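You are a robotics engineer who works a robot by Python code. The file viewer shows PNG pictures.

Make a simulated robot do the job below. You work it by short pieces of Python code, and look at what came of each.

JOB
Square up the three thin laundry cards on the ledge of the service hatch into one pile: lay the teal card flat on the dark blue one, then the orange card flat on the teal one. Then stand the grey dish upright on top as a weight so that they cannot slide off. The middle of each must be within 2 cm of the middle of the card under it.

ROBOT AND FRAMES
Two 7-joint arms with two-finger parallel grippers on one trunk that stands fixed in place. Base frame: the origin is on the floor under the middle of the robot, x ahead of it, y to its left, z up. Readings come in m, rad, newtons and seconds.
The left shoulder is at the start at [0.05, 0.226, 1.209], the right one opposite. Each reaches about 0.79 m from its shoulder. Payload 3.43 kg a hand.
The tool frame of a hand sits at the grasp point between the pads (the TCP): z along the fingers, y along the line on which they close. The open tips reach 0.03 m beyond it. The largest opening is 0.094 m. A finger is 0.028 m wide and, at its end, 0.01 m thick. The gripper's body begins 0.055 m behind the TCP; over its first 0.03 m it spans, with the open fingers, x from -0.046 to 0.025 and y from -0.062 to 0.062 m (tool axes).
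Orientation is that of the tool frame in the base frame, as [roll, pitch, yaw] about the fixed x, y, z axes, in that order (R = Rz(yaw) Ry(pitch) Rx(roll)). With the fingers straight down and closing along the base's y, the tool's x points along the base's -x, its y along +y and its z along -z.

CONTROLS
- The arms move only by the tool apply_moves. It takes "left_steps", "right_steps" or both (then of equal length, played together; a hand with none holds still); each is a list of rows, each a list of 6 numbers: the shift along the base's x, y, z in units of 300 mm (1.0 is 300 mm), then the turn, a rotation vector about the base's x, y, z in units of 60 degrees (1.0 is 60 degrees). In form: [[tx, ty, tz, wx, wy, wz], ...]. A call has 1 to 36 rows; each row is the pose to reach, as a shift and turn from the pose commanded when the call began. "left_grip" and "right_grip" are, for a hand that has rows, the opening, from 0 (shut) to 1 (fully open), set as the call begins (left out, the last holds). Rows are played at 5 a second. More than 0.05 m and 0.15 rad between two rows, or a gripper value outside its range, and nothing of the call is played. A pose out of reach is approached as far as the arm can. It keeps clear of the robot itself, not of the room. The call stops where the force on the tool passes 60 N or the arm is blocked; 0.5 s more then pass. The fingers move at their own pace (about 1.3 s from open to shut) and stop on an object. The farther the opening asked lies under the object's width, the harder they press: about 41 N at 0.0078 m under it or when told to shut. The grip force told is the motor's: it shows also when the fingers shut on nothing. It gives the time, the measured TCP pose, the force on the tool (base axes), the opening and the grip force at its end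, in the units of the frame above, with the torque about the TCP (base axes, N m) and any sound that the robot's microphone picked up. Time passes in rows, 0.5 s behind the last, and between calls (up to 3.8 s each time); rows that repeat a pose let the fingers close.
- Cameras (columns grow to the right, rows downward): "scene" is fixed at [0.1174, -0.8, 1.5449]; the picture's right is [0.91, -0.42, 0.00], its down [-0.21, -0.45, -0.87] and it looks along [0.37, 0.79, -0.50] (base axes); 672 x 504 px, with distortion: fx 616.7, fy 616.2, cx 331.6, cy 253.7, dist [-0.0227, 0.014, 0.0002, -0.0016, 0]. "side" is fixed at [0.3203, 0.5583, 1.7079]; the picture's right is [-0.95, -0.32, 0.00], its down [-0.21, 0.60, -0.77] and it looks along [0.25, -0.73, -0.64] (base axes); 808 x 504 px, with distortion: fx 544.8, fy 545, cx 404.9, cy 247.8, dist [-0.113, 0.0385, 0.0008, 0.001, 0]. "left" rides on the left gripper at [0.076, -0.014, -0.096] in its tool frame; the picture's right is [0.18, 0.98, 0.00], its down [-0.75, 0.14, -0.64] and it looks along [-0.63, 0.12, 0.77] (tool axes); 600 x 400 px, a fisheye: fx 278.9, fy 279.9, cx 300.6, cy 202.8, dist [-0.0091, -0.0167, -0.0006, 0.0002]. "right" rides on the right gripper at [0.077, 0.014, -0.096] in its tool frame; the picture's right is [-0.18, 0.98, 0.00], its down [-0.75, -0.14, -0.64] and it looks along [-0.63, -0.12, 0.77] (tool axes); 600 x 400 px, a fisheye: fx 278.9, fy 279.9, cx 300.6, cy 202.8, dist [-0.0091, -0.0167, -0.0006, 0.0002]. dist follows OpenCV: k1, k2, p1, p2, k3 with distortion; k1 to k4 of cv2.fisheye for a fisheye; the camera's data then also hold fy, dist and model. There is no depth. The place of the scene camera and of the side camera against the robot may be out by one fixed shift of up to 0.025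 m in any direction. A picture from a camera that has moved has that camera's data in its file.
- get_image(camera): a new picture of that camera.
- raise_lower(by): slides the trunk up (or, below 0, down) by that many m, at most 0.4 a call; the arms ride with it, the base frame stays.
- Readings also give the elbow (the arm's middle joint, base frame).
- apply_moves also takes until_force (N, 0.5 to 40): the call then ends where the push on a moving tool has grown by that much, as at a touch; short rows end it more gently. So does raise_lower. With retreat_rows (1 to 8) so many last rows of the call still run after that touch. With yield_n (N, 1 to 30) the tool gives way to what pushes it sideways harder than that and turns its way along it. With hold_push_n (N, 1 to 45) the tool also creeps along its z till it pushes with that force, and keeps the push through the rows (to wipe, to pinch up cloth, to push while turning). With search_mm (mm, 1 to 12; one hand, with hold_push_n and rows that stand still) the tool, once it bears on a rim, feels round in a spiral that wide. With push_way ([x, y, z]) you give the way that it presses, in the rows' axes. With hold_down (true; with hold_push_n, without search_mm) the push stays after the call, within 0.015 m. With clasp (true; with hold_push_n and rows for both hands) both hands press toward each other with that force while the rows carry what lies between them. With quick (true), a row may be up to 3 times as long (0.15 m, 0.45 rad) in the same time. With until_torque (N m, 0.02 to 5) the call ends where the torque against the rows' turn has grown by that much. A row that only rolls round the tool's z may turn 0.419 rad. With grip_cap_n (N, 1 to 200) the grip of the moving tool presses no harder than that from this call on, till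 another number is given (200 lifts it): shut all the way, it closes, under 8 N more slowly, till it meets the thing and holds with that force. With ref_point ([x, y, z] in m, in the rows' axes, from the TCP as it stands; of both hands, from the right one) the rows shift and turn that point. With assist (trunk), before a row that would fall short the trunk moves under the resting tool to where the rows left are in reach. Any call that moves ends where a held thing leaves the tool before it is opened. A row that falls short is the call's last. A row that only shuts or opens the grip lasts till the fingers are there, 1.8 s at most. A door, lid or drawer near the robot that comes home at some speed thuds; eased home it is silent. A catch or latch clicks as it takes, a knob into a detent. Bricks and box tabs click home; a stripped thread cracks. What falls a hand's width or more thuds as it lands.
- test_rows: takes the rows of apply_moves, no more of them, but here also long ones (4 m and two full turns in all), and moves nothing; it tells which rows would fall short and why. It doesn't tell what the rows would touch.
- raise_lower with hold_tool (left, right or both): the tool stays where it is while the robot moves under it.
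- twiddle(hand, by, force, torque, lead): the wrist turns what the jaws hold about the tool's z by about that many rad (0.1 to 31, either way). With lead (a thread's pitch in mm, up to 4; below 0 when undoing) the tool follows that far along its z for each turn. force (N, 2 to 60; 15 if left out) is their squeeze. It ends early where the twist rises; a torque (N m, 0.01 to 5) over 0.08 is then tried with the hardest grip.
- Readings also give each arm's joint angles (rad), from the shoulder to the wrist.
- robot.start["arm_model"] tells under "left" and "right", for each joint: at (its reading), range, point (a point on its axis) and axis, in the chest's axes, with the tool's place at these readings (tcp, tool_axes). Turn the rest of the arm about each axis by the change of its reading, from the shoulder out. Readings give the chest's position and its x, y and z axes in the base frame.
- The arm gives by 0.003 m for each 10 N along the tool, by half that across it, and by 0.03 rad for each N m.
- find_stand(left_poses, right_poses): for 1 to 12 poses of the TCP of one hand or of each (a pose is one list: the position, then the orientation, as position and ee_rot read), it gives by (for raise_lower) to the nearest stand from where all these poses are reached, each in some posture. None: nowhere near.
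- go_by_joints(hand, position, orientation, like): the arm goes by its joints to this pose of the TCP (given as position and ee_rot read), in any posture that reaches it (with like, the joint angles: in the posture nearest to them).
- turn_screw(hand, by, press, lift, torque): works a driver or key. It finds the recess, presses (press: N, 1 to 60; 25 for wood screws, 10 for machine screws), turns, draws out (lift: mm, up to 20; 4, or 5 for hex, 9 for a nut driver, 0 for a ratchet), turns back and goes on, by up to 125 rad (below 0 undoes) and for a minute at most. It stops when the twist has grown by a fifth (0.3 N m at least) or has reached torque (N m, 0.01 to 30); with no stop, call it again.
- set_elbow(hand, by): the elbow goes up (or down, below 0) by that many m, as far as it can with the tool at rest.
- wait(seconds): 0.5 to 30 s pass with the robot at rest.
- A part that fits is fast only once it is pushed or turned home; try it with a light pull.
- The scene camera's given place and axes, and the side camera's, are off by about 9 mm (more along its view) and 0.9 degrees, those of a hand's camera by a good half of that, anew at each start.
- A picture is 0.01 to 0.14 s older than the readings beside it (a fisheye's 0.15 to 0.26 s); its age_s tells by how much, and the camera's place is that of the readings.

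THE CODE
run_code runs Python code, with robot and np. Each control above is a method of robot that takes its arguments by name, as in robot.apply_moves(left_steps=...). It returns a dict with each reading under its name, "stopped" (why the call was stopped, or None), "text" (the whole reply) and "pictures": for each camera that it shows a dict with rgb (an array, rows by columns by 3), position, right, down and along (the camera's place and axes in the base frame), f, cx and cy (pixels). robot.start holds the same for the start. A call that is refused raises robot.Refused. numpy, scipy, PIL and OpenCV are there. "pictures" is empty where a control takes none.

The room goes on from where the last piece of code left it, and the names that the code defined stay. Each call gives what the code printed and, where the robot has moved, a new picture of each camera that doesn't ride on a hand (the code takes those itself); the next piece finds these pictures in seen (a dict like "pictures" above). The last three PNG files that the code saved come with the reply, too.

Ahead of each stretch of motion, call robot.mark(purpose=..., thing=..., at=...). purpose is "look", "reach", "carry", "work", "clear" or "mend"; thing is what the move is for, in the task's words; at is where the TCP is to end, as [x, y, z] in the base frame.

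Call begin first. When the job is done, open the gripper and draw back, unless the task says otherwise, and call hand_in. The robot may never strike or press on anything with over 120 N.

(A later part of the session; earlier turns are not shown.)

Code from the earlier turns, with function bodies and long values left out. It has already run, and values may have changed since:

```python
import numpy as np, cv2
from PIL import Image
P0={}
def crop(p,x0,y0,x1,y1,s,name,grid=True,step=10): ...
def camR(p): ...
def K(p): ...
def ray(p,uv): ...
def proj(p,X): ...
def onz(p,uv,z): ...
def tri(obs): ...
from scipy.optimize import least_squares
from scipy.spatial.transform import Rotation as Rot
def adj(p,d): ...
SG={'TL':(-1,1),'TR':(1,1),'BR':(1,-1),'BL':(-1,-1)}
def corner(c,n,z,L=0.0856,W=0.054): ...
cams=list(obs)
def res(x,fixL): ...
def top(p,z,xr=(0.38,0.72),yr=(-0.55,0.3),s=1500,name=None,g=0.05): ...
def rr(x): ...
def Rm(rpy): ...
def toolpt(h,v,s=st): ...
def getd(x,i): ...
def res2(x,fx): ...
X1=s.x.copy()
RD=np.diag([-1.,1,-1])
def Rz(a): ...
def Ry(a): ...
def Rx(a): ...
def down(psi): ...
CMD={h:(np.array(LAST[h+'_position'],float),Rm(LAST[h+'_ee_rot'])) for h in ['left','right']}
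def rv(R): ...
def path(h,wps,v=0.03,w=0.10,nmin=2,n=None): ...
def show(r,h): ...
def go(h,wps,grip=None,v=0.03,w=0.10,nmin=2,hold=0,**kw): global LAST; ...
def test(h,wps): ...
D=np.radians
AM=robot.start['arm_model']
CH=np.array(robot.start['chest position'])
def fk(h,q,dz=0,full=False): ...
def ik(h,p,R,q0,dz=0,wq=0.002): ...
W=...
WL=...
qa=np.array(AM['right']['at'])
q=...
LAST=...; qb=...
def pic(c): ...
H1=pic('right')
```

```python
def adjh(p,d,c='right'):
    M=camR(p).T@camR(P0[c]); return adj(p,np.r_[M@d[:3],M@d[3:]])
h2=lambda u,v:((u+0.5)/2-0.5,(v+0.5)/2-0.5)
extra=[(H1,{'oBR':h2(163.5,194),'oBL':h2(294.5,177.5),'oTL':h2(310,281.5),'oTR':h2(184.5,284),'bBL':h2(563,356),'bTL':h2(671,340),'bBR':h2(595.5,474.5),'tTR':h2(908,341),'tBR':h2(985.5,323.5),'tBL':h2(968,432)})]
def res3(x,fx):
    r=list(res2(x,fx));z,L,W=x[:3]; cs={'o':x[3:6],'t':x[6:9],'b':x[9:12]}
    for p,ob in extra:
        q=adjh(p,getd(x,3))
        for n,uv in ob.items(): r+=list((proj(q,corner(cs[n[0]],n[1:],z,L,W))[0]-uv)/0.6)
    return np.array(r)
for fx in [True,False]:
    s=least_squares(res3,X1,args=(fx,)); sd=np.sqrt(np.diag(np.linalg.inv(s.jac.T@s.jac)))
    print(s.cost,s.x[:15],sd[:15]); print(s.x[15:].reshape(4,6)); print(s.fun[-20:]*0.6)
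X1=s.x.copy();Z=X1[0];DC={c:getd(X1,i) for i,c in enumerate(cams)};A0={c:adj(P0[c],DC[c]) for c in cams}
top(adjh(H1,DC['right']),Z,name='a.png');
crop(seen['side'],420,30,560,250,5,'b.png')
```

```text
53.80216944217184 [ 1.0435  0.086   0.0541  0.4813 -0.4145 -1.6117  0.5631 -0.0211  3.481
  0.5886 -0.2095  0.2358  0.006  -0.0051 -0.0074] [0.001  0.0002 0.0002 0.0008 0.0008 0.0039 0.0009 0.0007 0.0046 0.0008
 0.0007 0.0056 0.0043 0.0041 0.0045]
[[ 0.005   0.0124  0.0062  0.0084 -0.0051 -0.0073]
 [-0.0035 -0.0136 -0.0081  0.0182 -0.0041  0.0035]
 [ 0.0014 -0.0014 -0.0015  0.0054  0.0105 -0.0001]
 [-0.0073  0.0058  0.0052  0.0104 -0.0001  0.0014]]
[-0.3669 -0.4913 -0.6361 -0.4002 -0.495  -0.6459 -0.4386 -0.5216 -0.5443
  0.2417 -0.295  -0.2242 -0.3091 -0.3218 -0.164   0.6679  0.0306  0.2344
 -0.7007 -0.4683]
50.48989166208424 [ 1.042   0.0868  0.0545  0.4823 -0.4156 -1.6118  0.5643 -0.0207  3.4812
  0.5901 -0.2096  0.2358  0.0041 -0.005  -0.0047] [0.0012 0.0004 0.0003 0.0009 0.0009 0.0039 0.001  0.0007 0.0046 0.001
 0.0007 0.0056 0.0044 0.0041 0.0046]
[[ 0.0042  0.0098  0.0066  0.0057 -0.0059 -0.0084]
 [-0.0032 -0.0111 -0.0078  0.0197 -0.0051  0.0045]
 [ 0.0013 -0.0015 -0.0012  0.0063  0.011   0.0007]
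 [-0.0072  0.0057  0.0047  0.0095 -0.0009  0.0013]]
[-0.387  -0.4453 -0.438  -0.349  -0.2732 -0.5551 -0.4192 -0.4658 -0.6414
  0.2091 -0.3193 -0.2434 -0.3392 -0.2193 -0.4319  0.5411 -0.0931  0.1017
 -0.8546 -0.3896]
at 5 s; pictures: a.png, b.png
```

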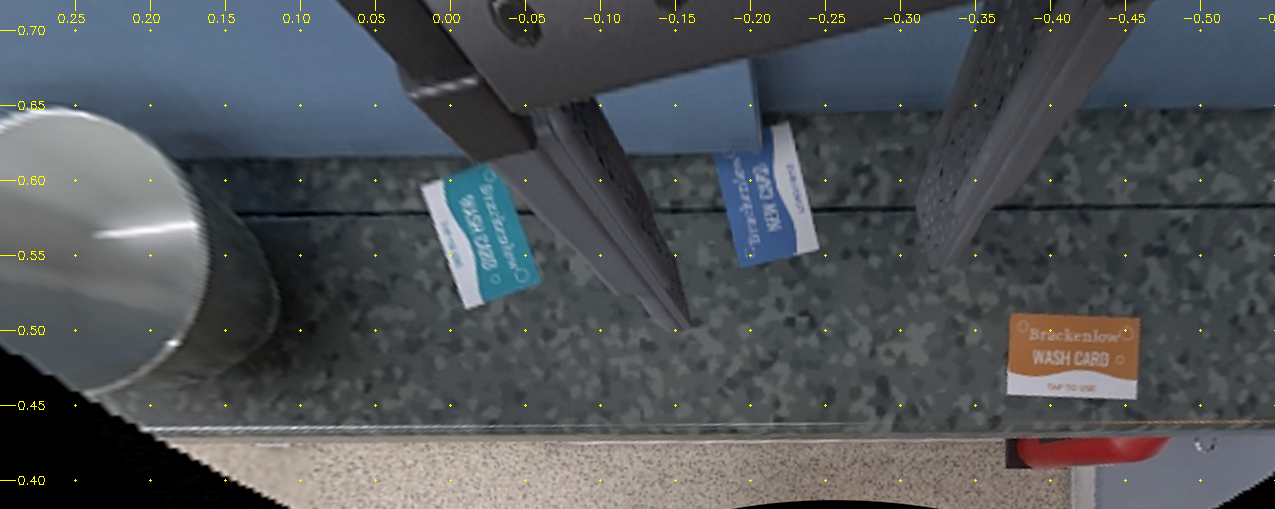

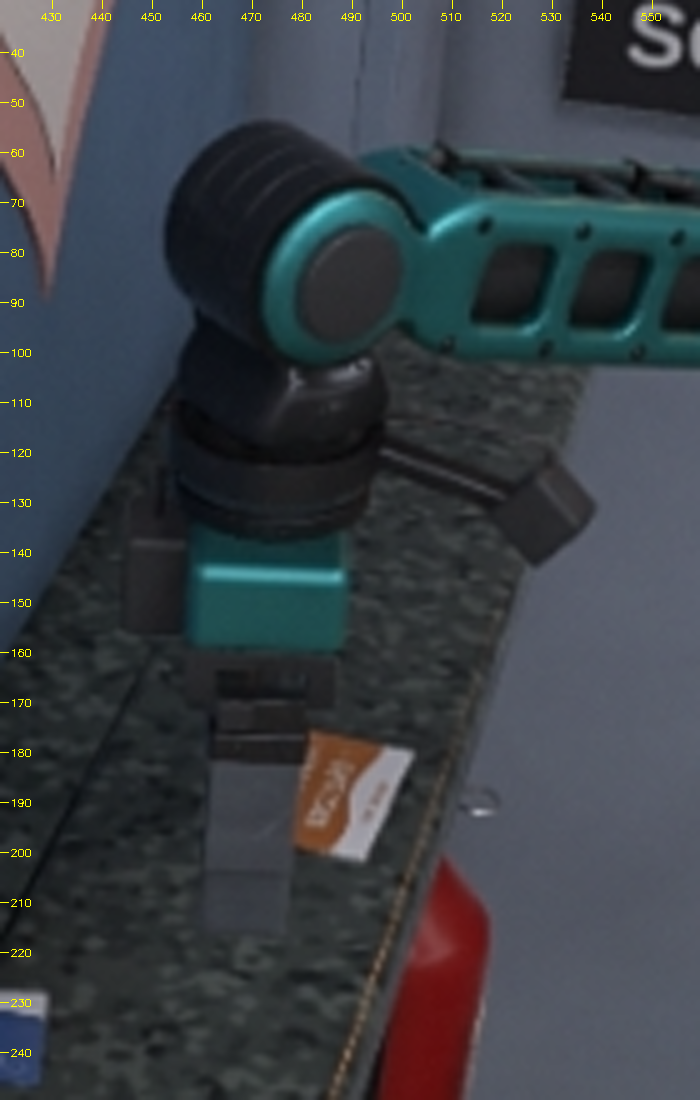

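```python
psi=0.2358;RB=down(psi);ub=np.array([np.cos(psi),np.sin(psi),0])
B0=np.array([0.589,-0.2095,0])
g=B0-0.038*ub
r=go('right',[(g-0.015*ub+[0,0,1.108],RB),(g+[0,0,1.081],RB)],grip=0.068)
H2=pic('right');Image.fromarray(H2['rgb']).resize((1200,800),Image.LANCZOS).save('r.png')
print(r['text'])
```

```text
t 6.4 stop None pos [0.5519, -0.2183, 1.0805] rot [-3.14, -0.001, -2.906] F [-0.7, 0.5, -0.1] M [-0.03, 0.03, 0.0] w 0.0681 g 0.0 []
time: 6.4
left_position: [0.2779, 0.0599, 1.346]
left_ee_rot: [-3.139, 0.001, -3.141]
left_contact_force: [-0.7, -0.3, 0.1]
left_moment: [0.0, -0.01, -0.02]
left_gripper_width: 0.0942
left_grip_force: 0.1
left_joint angles: [2.306, 0.394, -1.279, 1.669, -0.768, 1.977, -1.585]
left_elbow: [0.2601, 0.3248, 1.4047]
right_position: [0.5519, -0.2183, 1.0805]
right_ee_rot: [-3.14, -0.001, -2.906]
right_contact_force: [-0.7, 0.5, -0.1]
right_moment: [-0.03, 0.03, 0.0]
right_gripper_width: 0.0681
right_grip_force: 0.0
right_joint angles: [1.749, 0.606, -1.669, 1.267, 1.707, -1.62, 0.421]
right_elbow: [0.3049, -0.3829, 1.2504]
right joints allow a turn about the tool's z of: [2.618, -3.316]
trunk travel left (down, up): [-0.237, 0.03]
chest position: [-0.0001, -0.0009, 1.2092]
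chest axes: [[1.0, 0.0, 0.0001], [0.0, 1.0, 0.0001], [-0.0001, -0.0001, 1.0]]
at 6 s; pictures: scene, side, r.png
```

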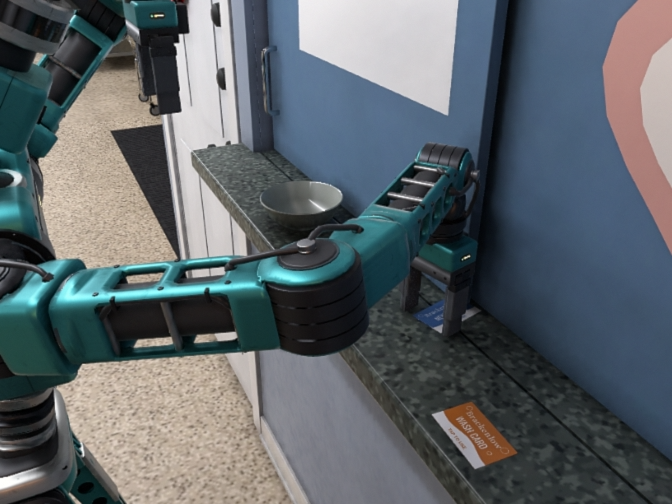

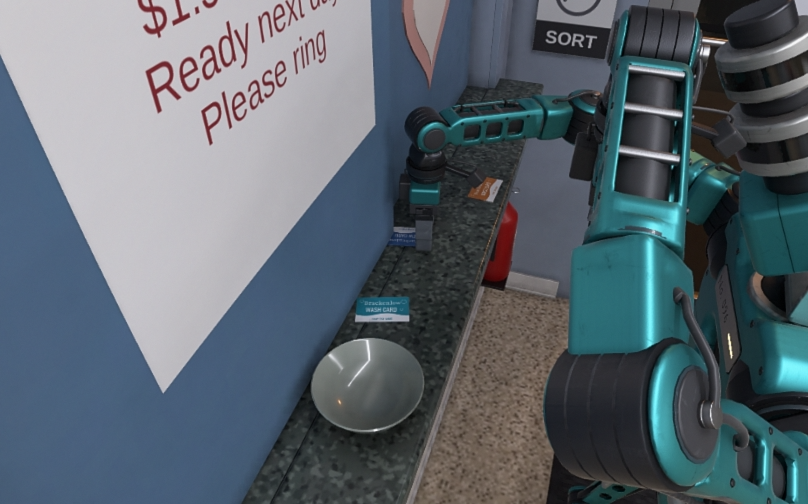

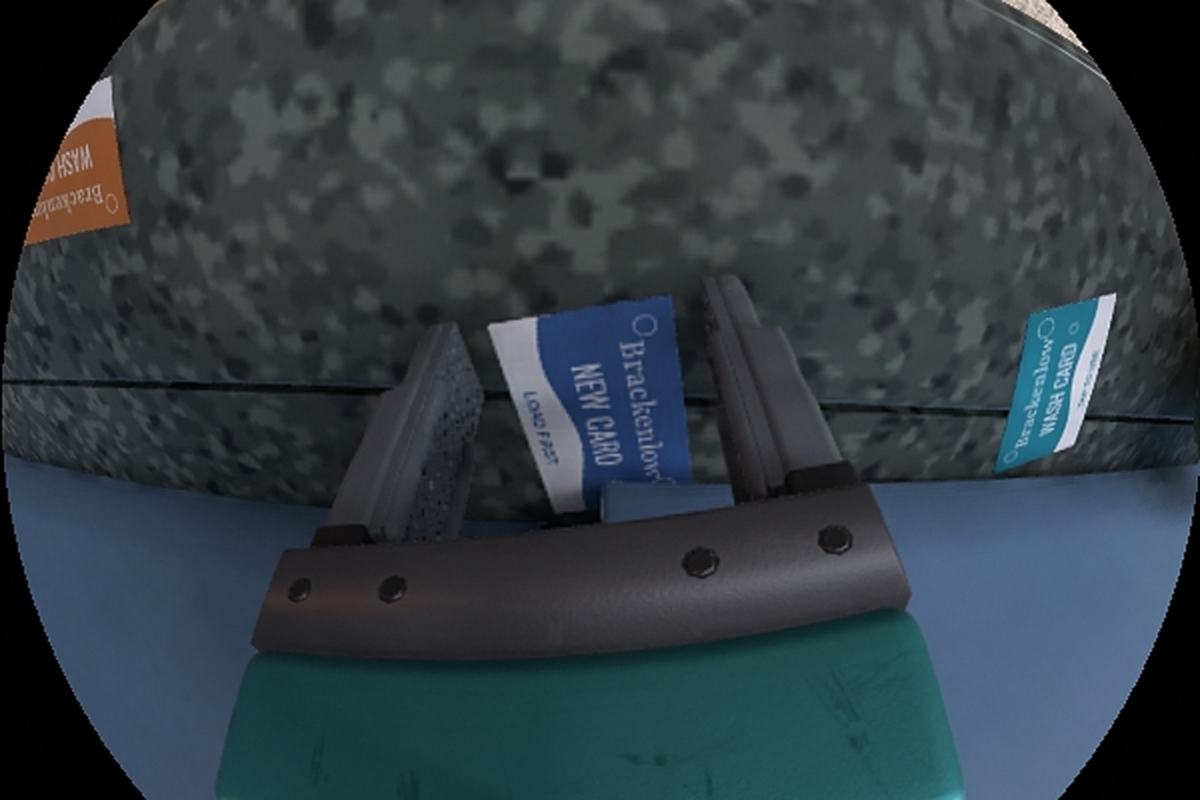

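```python
def lin(h,p,R,n,hold=0,grip=None,**kw):
    global LAST
    p0,R0=CMD[h];q=np.r_[(np.array(p)-p0)/0.3,rv(R@R0.T)/np.radians(60)]
    rows=[(q*(i+1)/n).tolist() for i in range(n)]+[q.tolist()]*hold
    a={h+'_steps':rows}
    if grip is not None:a[h+'_grip']=min(1,grip/0.094)
    r=robot.apply_moves(**a,**kw); LAST=r
    if r['stopped'] or 'hold_push_n' in kw: CMD[h]=(np.array(r[h+'_position'],float),R)
    else: CMD[h]=(np.array(p,float),R)
    show(r,h); return r
r=lin('right',g+[0,0,1.066],RB,12,until_force=3,grip=0.062)
print(r['text'])
H3=pic('right');Image.fromarray(H3['rgb']).resize((1200,800),Image.LANCZOS).save('r.png')
```

```text
t 8.4 stop stopped in row 8 (right hand): the force on the tool changed by as much as was asked; the commanded pose now lies on the row's line, as far along as the tool got pos [0.5514, -0.219, 1.0753] rot [-3.14, -0.001, -2.906] F [-0.4, 0.2, 0.7] M [0.03, 0.04, 0.01] w 0.062 g 0.1 []
time: 8.4
left_position: [0.278, 0.06, 1.346]
left_ee_rot: [-3.139, 0.001, -3.141]
left_contact_force: [-0.2, 0.9, 0.3]
left_moment: [0.03, -0.01, -0.01]
left_gripper_width: 0.0942
left_grip_force: 0.1
left_joint angles: [2.306, 0.394, -1.279, 1.669, -0.768, 1.977, -1.585]
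left_elbow: [0.2601, 0.3248, 1.4047]
right_position: [0.5514, -0.219, 1.0753]
right_ee_rot: [-3.14, -0.001, -2.906]
right_contact_force: [-0.4, 0.2, 0.7]
right_moment: [0.03, 0.04, 0.01]
right_gripper_width: 0.062
right_grip_force: 0.1
right_joint angles: [1.738, 0.607, -1.667, 1.271, 1.702, -1.611, 0.422]
right_elbow: [0.305, -0.3847, 1.2503]
right joints allow a turn about the tool's z of: [2.618, -3.316]
trunk travel left (down, up): [-0.237, 0.03]
chest position: [0.0, -0.0008, 1.2092]
chest axes: [[1.0, 0.0, 0.0], [0.0, 1.0, 0.0], [0.0, 0.0, 1.0]]
stopped in row 8 (right hand): the force on the tool changed by as much as was asked; the commanded pose now lies on the row's line, as far along as the tool got
at 8 s; pictures: scene, side, r.png
```

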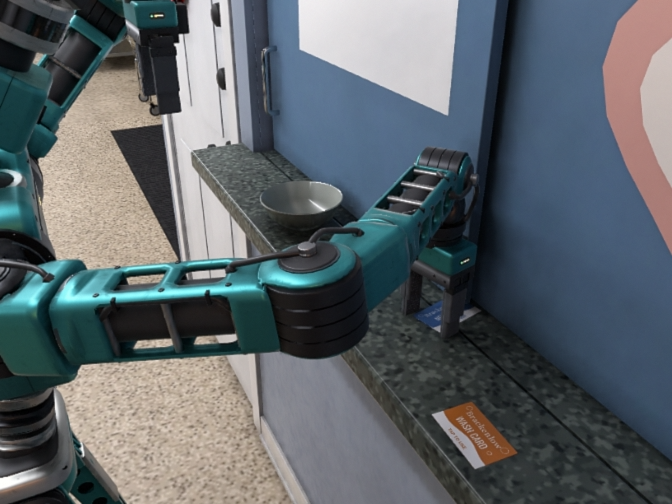

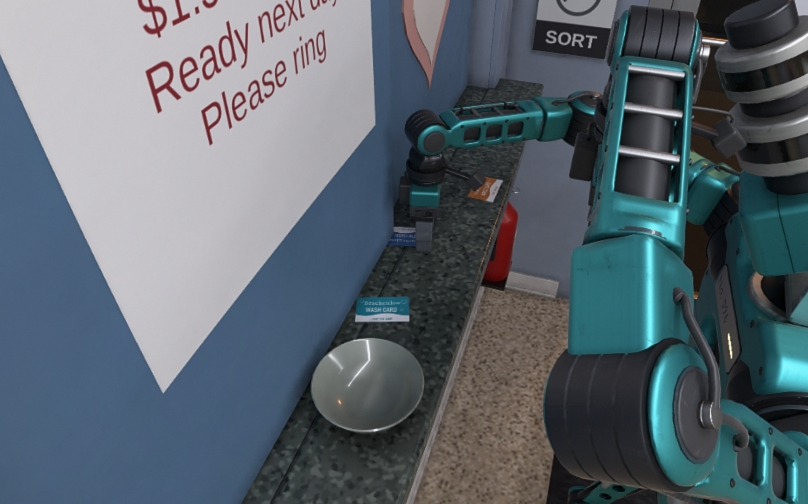

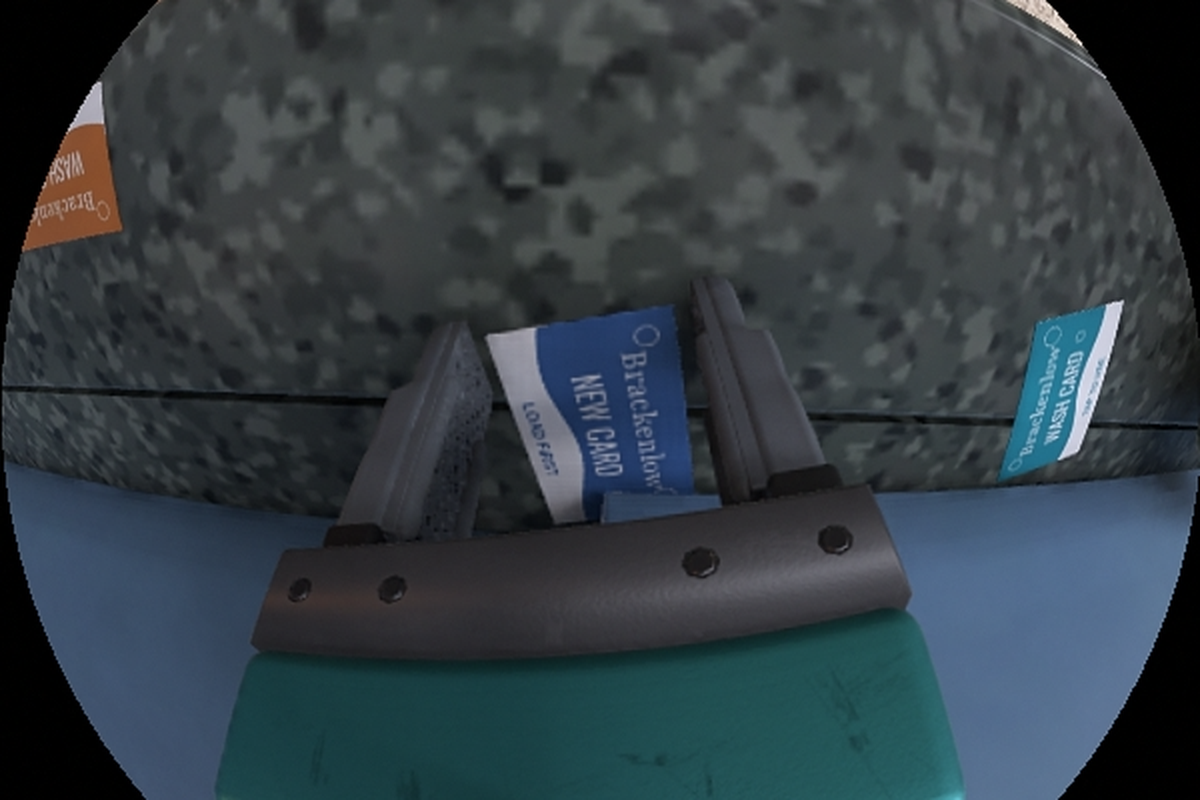

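```python
CMD['right']=(g+[0,0,1.0753],RB)
r=lin('right',g+[0,0,1.0748],RB,1,hold=4,grip=0.044,grip_cap_n=6)
print(r['text'])
H4=pic('right');Image.fromarray(H4['rgb']).resize((1200,800),Image.LANCZOS).save('r.png')
```

```text
t 10.3 stop None pos [0.5512, -0.2186, 1.0753] rot [-3.141, -0.001, -2.904] F [-0.4, -0.9, 1.9] M [0.03, 0.02, -0.02] w 0.0536 g 4.5 [('left_mean force', [0.16, -0.2, 0.12]), ('right_mean force', [0.41, -0.09, 2.53])]
time: 10.3
left_position: [0.2778, 0.0601, 1.346]
left_ee_rot: [-3.139, 0.001, -3.141]
left_contact_force: [0.5, 0.3, 0.3]
left_mean force: [0.16, -0.2, 0.12]
left_moment: [-0.01, 0.0, 0.03]
left_gripper_width: 0.0942
left_grip_force: 0.1
left_joint angles: [2.306, 0.394, -1.279, 1.669, -0.768, 1.977, -1.585]
left_elbow: [0.2601, 0.3248, 1.4047]
right_position: [0.5512, -0.2186, 1.0753]
right_ee_rot: [-3.141, -0.001, -2.904]
right_contact_force: [-0.4, -0.9, 1.9]
right_mean force: [0.41, -0.09, 2.53]
right_moment: [0.03, 0.02, -0.02]
right_gripper_width: 0.0536
right_grip_force: 4.5
right_joint angles: [1.738, 0.607, -1.667, 1.271, 1.702, -1.611, 0.422]
right_elbow: [0.3076, -0.3833, 1.2494]
right joints allow a turn about the tool's z of: [2.618, -3.316]
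trunk travel left (down, up): [-0.237, 0.03]
chest position: [-0.0002, -0.0007, 1.2092]
chest axes: [[1.0, 0.0, 0.0002], [0.0, 1.0, -0.0001], [-0.0002, 0.0001, 1.0]]
at 10 s; pictures: scene, side, r.png
```

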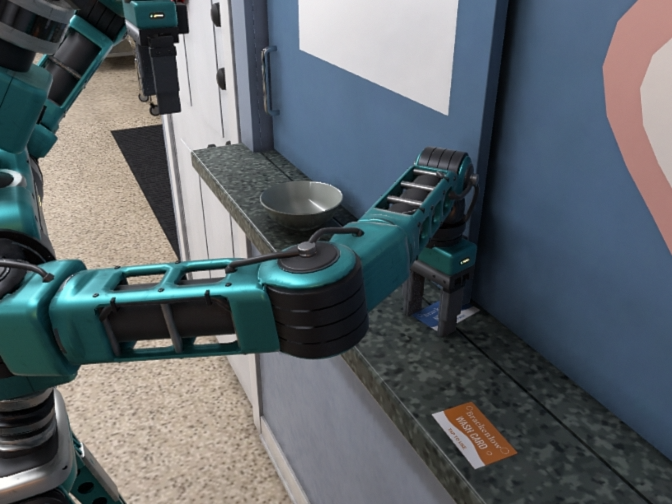

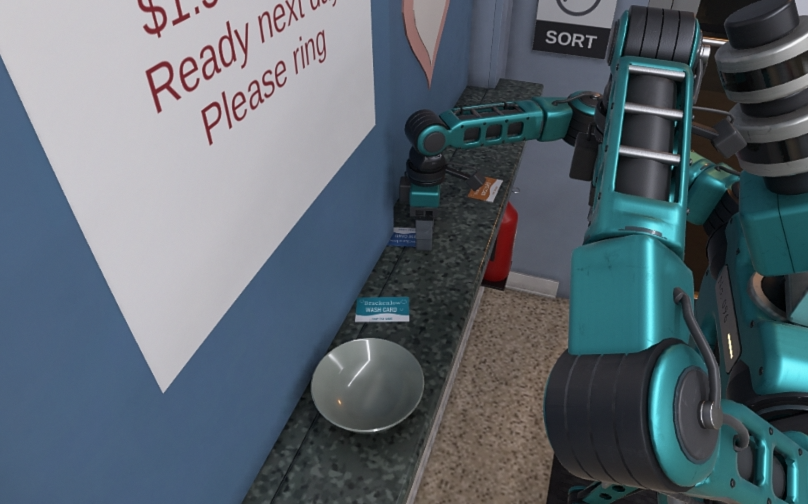

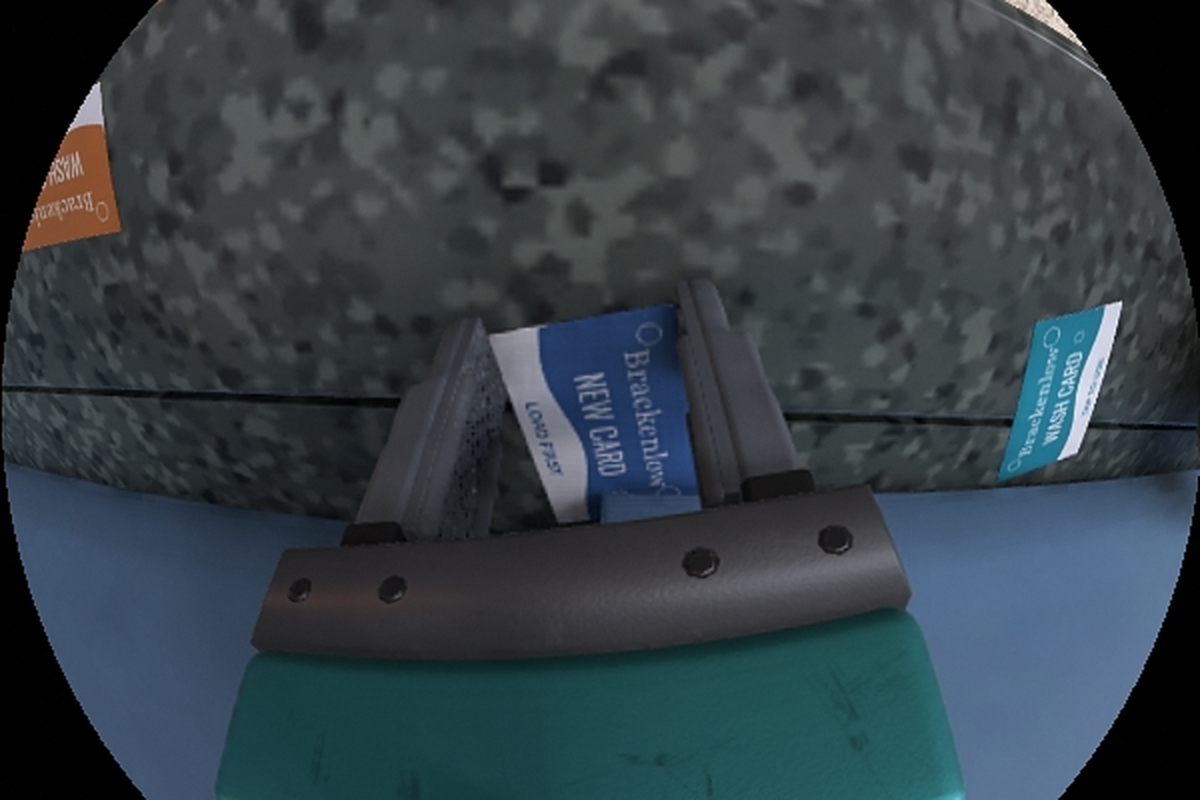

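```python
g2=g-0.0445*ub
robot.mark(purpose='work',thing='dark blue card',at=(g2+[0,0,1.0757]).tolist())
r=go('right',[(g-0.003*ub+[0,0,1.0760],RB),(g2+0.004*ub+[0,0,1.0760],RB),(g2+[0,0,1.0758],RB)],v=0.007,until_force=8)
H5=pic('right');Image.fromarray(H5['rgb']).resize((1200,800),Image.LANCZOS).save('r.png')
```

```text
t 12.7 stop None pos [0.5077, -0.2293, 1.0747] rot [-3.141, 0.001, -2.906] F [0.3, -0.2, -0.3] M [-0.01, -0.04, -0.01] w 0.0538 g 4.8 []
at 13 s; pictures: scene, side, r.png
```

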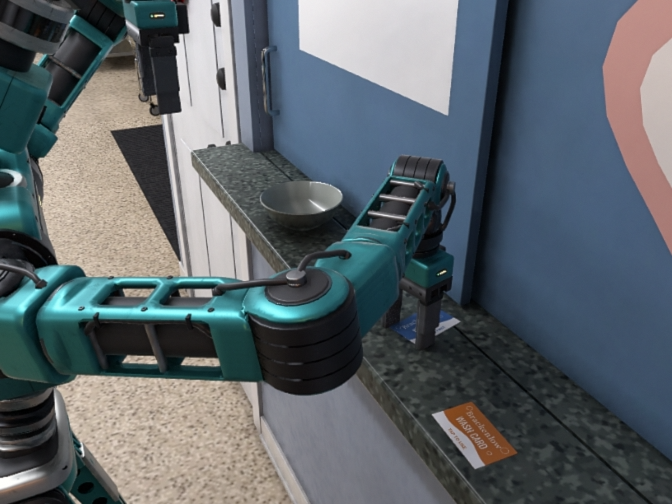

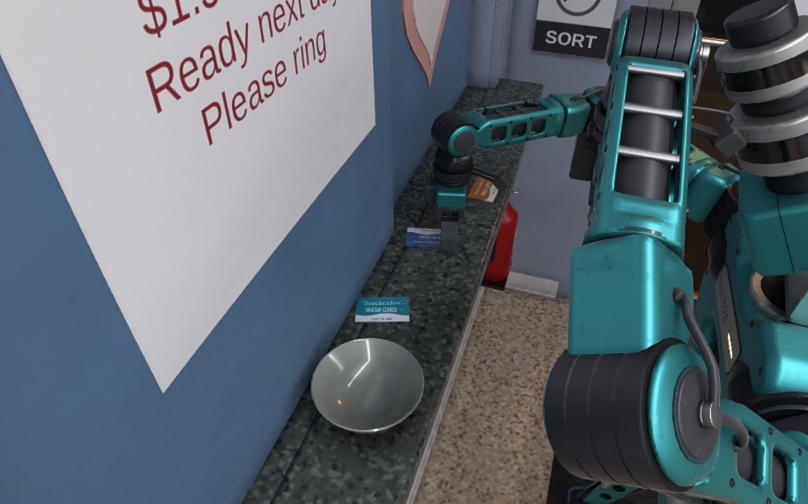

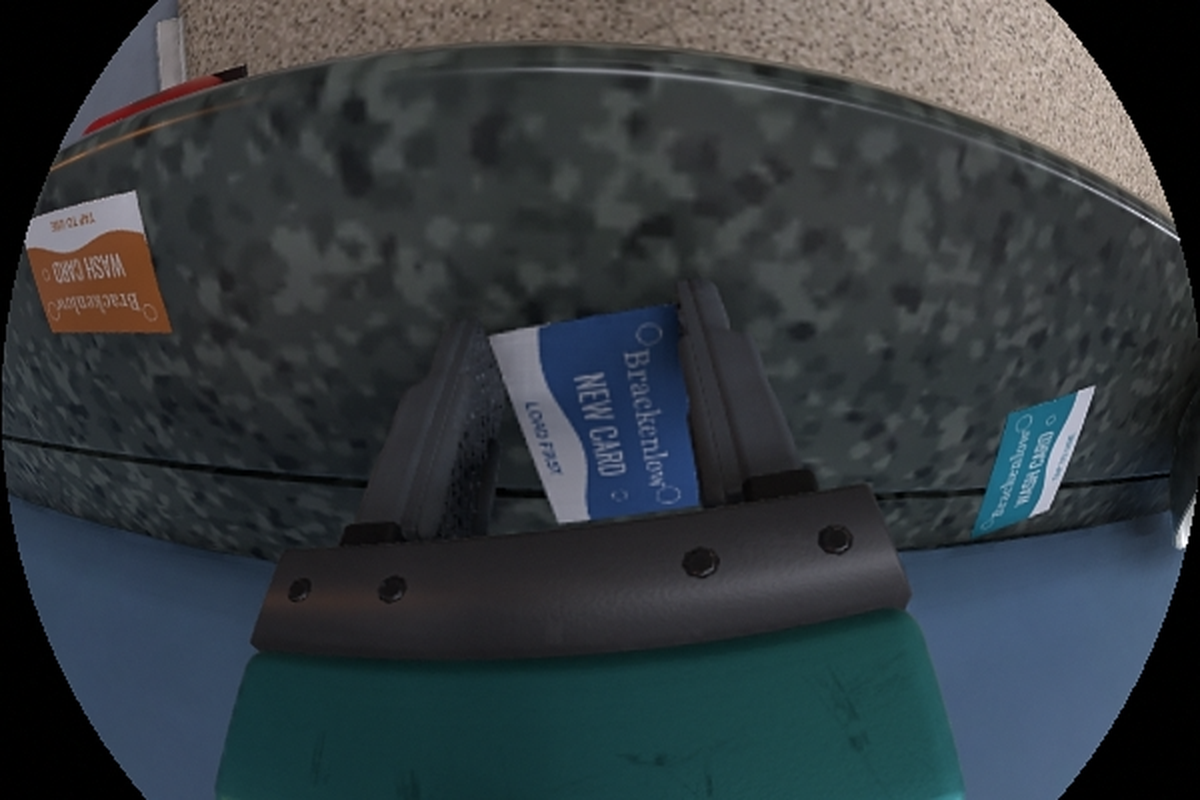

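```python
robot.mark(purpose='clear',thing='dark blue card',at=(g2+[0,0,1.0758]).tolist())
r=lin('right',CMD['right'][0],RB,1,grip=0.066)
pt=0.3395;RT=down(pt);ut=np.array([np.cos(pt),np.sin(pt),0])
T0=np.array([0.5625,-0.0212,0]);gt=T0-0.023*ut
robot.mark(purpose='reach',thing='teal card',at=(gt+[0,0,1.075]).tolist())
r=go('right',[(g2+[0,0.001,1.090],RB),((g2+gt)/2+[-0.005,0,1.115],down(0.29)),(gt+[0,-0.002,1.094],RT),(gt+[0,0,1.080],RT)],v=0.024)
H6=pic('right');Image.fromarray(H6['rgb']).resize((1200,800),Image.LANCZOS).save('r.png')
```

```text
t 13.2 stop None pos [0.5078, -0.2289, 1.0749] rot [-3.141, 0.001, -2.906] F [-0.7, -0.4, 0.0] M [0.01, 0.04, 0.02] w 0.0656 g 0.2 [('left_mean force', [-0.02, 0.17, 0.07]), ('right_mean force', [0.04, 0.39, -0.29])]
t 16.2 stop None pos [0.5409, -0.0284, 1.079] rot [-3.136, -0.002, -2.801] F [-1.2, -0.1, -0.4] M [0.0, -0.02, -0.01] w 0.0656 g 0.1 []
at 16 s; pictures: scene, side, r.png
```

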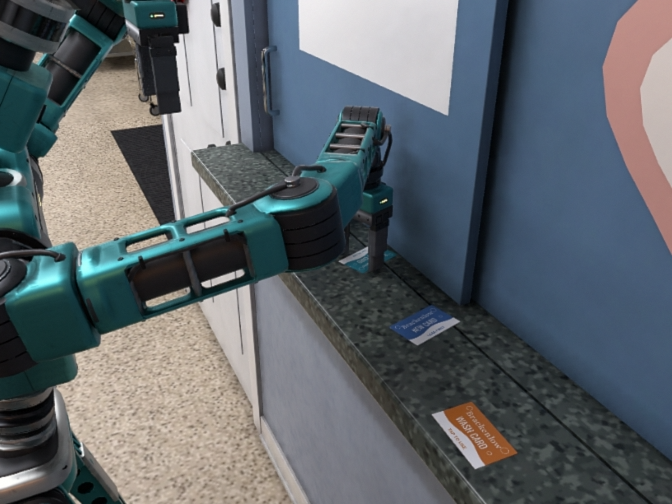

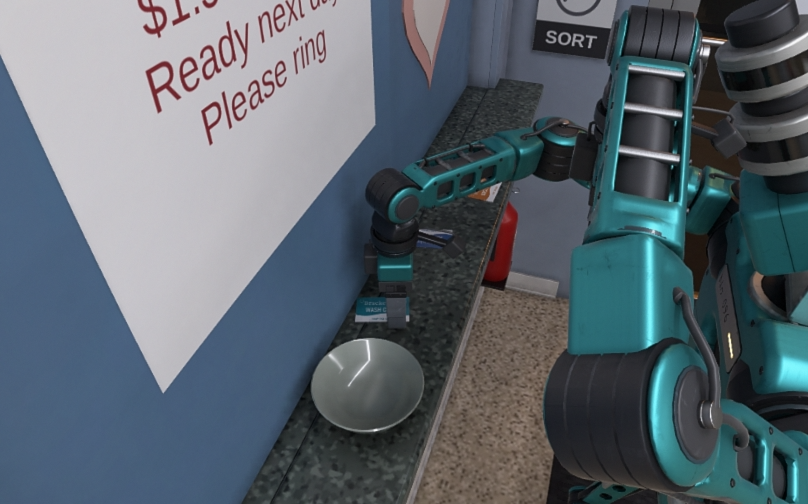

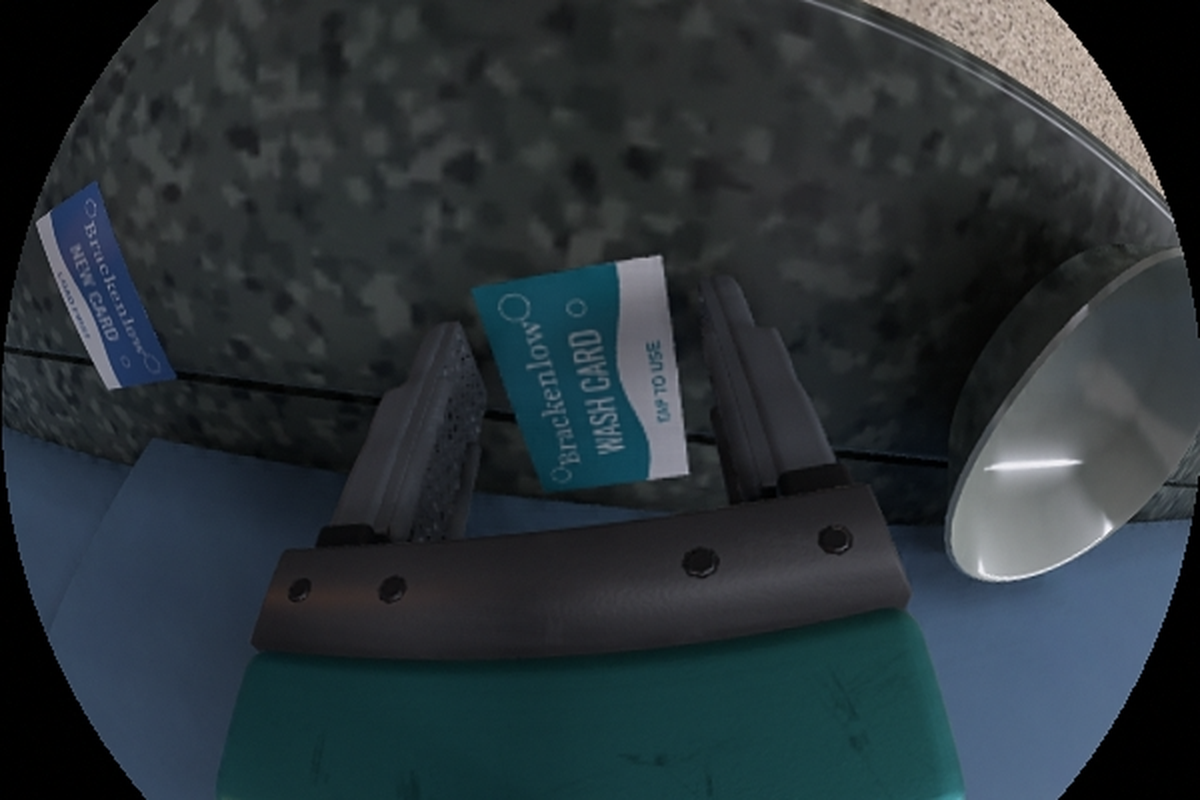

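```python
ZL=1.045
def fitcard(p,ob,z,c0):
    s=least_squares(lambda c:np.concatenate([proj(p,corner(c,n,z))[0]-uv for n,uv in ob.items()]),c0)
    return s.x,np.abs(s.fun).max()
def intool(c,r,h='right'):
    return Rm(r[h+'_ee_rot']).T@(np.r_[c[:2],0]-np.r_[r[h+'_position'][:2],0])
cb,e=fitcard(adjh(H5,DC['right']),{'BL':h2(489,336),'TL':h2(676,304),'BR':h2(558,523)},ZL+0.0008,[0.545,-0.22,0.236]);print(cb,e,intool(cb,{'right_ee_rot':[-3.141,0.001,-2.906],'right_position':[0.5077,-0.2293,1.0747]}))
cb2,e=fitcard(adjh(H6,DC['right']),{'BL':h2(36,222),'TL':h2(96,181),'BR':h2(107,389),'TR':h2(176,378)},ZL+0.0008,[0.545,-0.22,0.236]);print(cb2,e)
ct,e=fitcard(adjh(H6,DC['right']),{'TR':h2(471,290),'BR':h2(661.5,255),'BL':h2(689.5,474),'TL':h2(543,492)},ZL+0.0008,[0.56,-0.02,3.48]);print(ct,e,intool(ct,LAST))
```

```text
[ 0.5419 -0.2198  0.2395] 1.6463535301260777 [-0.0355  0.0012  0.    ]
[ 0.5445 -0.2177  0.229 ] 1.493073955727425
[ 0.5633 -0.0225  3.4801] 1.0018797990962298 [-0.0231 -0.0019 -0.    ]
at 16 s; pictures: none, as the robot has not moved
```

```python
err=rv(Rm(LAST['right_ee_rot'])@RT.T);print(err)
RTc=Rot.from_rotvec(-0.7*err).as_matrix()@RT
gt2=gt-0.0025*RT[:,1]
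r=lin('right',gt2+[0,0,1.0756],RTc,4,hold=2,grip=0.061,until_force=6)
```

```text
[-0.0059  0.      0.0011]
t 17.5 stop None pos [0.5412, -0.0308, 1.0747] rot [3.139, 0.003, -2.802] F [-0.3, 0.4, 0.7] M [0.0, 0.0, -0.02] w 0.0613 g 0.0 [('left_mean force', [0.19, 0.31, -0.27]), ('right_mean force', [-0.03, 0.2, 0.19])]
at 18 s; pictures: scene, side
```

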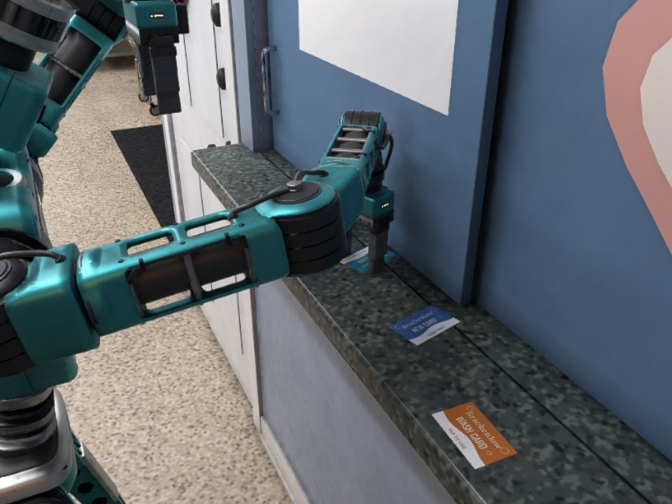

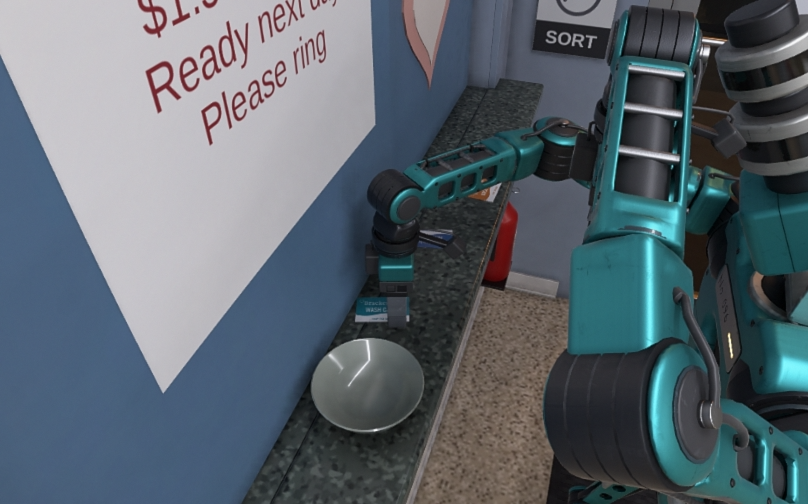

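```python
RTc=Rot.from_rotvec(-0.25*err).as_matrix()@RT
r=lin('right',gt2+[0,0,1.0746],RTc,1,hold=1)
fz=r.get('right_mean force',r['right_contact_force'])[2]
if fz>1.2:
    r=lin('right',CMD['right'][0],RTc,1,hold=3,grip=0.044,grip_cap_n=6)
H7=pic('right');S7=r;Image.fromarray(H7['rgb']).resize((1200,800),Image.LANCZOS).save('r.png')
```

```text
t 18.0 stop None pos [0.5412, -0.0307, 1.0746] rot [3.14, 0.008, -2.801] F [0.5, 0.0, 2.2] M [-0.02, -0.02, -0.02] w 0.0613 g 0.0 []
t 19.6 stop None pos [0.541, -0.031, 1.0745] rot [-3.14, 0.004, -2.799] F [0.3, 0.4, 2.5] M [-0.06, 0.04, 0.0] w 0.0536 g 8.3 [('left_mean force', [0.0, -0.01, -0.15]), ('right_mean force', [0.04, 0.02, 2.49])]
at 20 s; pictures: scene, side, r.png
```

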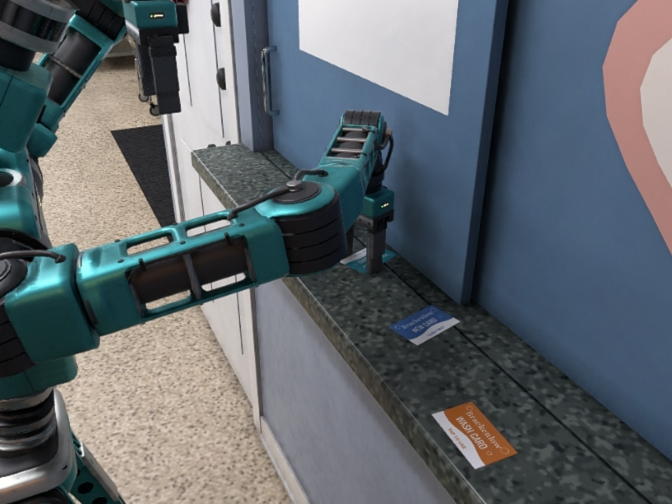

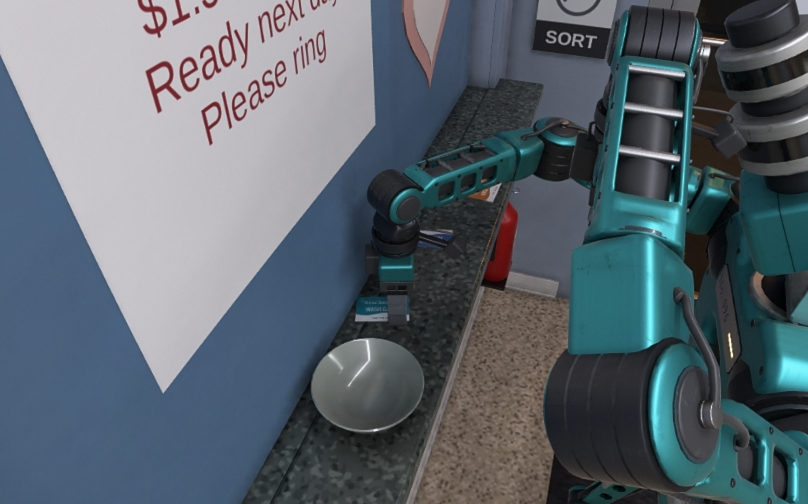

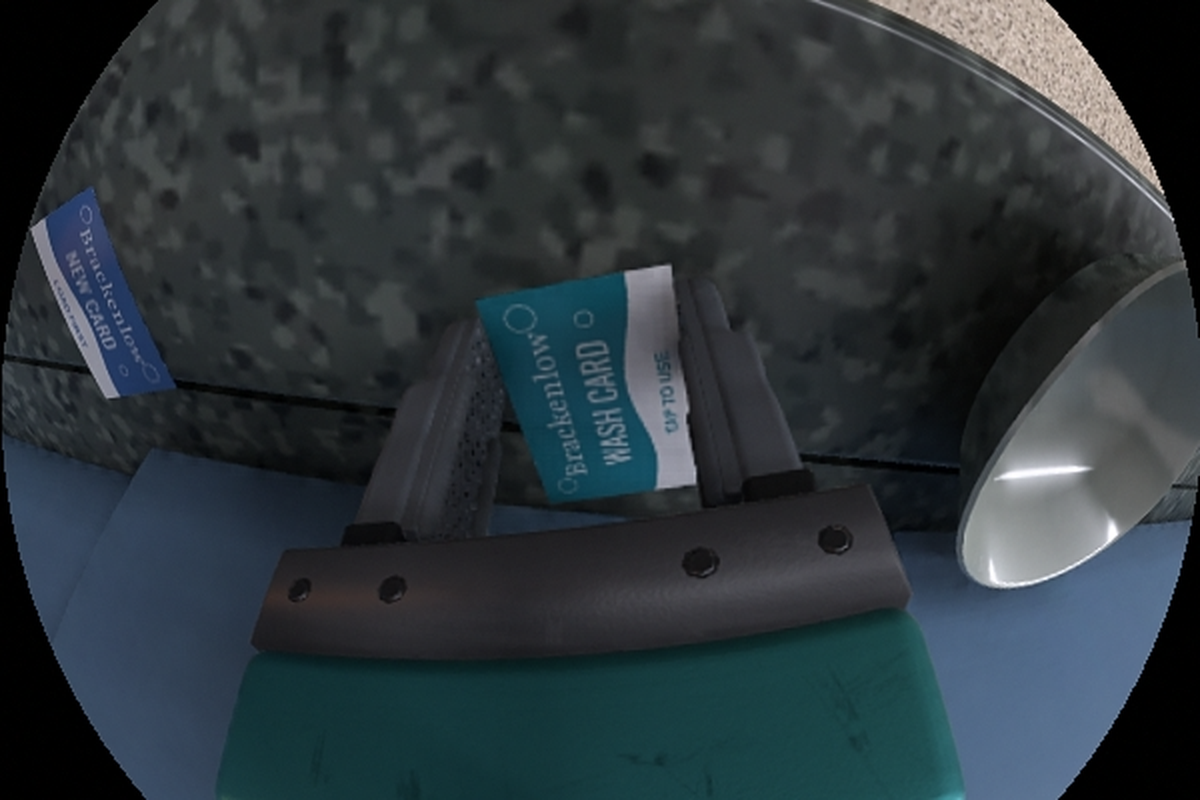

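```python
ct,e=fitcard(adjh(H7,DC['right']),{'TR':h2(476,301),'BR':h2(671,264),'BL':h2(697,484.5),'TL':h2(549,502.5)},ZL+0.0004,[0.56,-0.02,3.48]);print(ct,e,intool(ct,S7))
gp=g2+0.0115*ub
robot.mark(purpose='carry',thing='teal card',at=(gp+[0,0,1.0765]).tolist())
r=go('right',[(gt2+[-0.001,0,1.085],RT),((gt2+gp)/2+[-0.004,0,1.100],down(0.29)),(gp+[0,0.004,1.091],RB),(gp+[0,0,1.083],RB)],v=0.016)
H8=pic('right');S8=r;Image.fromarray(H8['rgb']).resize((1200,800),Image.LANCZOS).save('r.png')
```

```text
[ 0.5616 -0.0223  3.4825] 1.9747830753327662 [-0.0224  0.0013  0.0001]
t 23.3 stop None pos [0.5206, -0.2264, 1.0814] rot [-3.14, 0.0, -2.908] F [0.7, -1.0, 0.3] M [0.0, 0.02, -0.03] w 0.0536 g 8.3 []
at 23 s; pictures: scene, side, r.png
```

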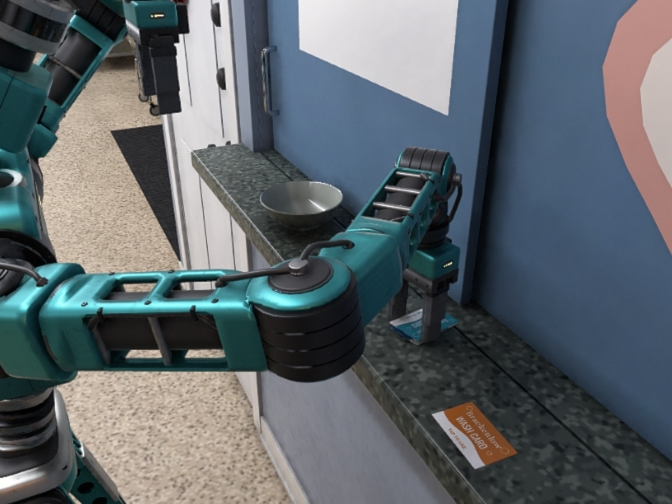

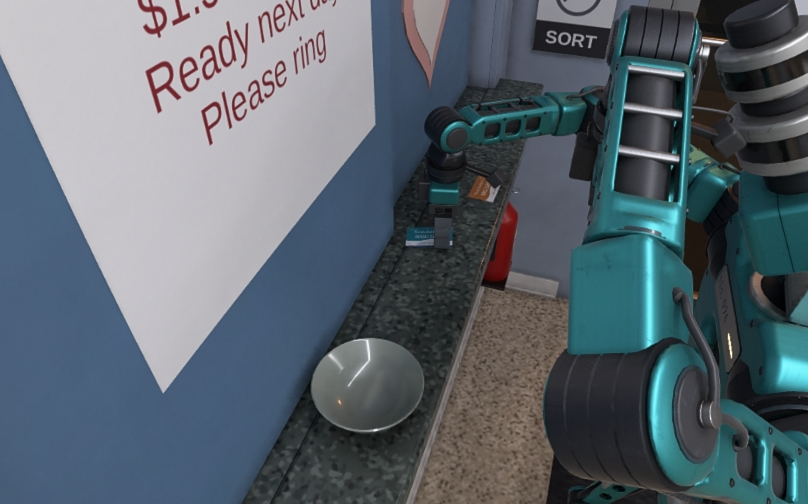

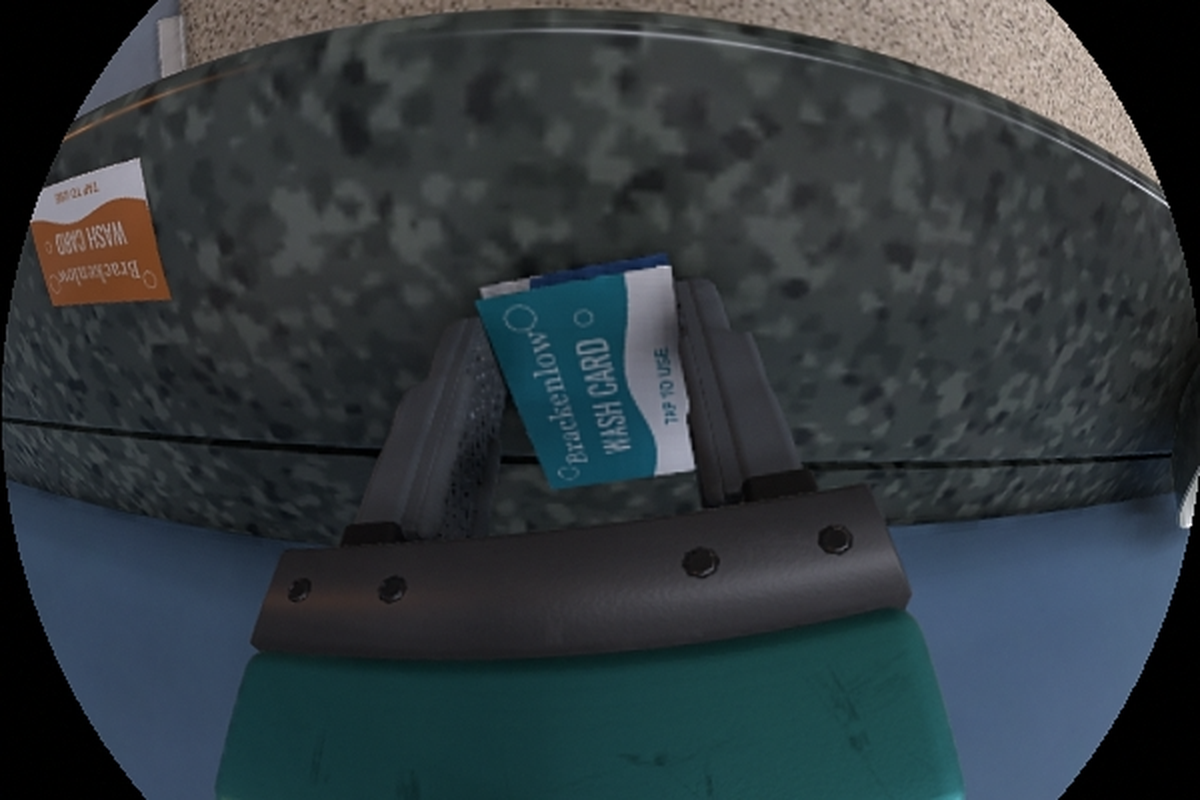

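```python
p=adjh(H8,DC['right'])
def fit6(p,ob,c0):
    def f(x):
        R=Rot.from_euler('xyz',x[3:]).as_matrix()
        return np.concatenate([proj(p,x[:3]+R@np.array([SG[n][0]*0.0428,SG[n][1]*0.027,0]))[0]-uv for n,uv in ob.items()])
    s=least_squares(f,c0);return s.x,np.abs(s.fun).max()
print(fit6(adjh(H7,DC['right']),{'TR':h2(476,301),'BR':h2(671,264),'BL':h2(697,484.5),'TL':h2(549,502.5)},[0.56,-0.02,1.05,0,0,3.48]))
print(fit6(p,{'TR':h2(475,301),'BR':h2(671,265),'BL':h2(694,470.5),'TL':h2(550,489)},[0.54,-0.22,1.05,0,0,3.38]))
print('blue near now',onz(p,[h2(479,288),h2(667,253)],ZL),'before',onz(adjh(H5,DC['right']),[h2(489,336),h2(678,304)],ZL))
print('teal near',onz(p,[h2(475,301),h2(671,265)],ZL+0.0075))
crop(seen['scene'],370,280,480,360,10,'a.png')
```

```text
(array([ 0.5639, -0.0219,  1.0419,  0.0012,  0.0097,  3.4834]), np.float64(0.558554683030934))
(array([ 0.5444, -0.2208,  1.0471,  0.001 , -0.0735,  3.3754]), np.float64(0.2828228991859021))
blue near now [[ 0.5081 -0.2566  1.045 ]
 [ 0.4954 -0.205   1.045 ]] before [[ 0.5072 -0.2554  1.045 ]
 [ 0.4947 -0.2039  1.045 ]]
teal near [[ 0.5081 -0.2564  1.0525]
 [ 0.4954 -0.2048  1.0525]]
at 23 s; pictures: a.png
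```

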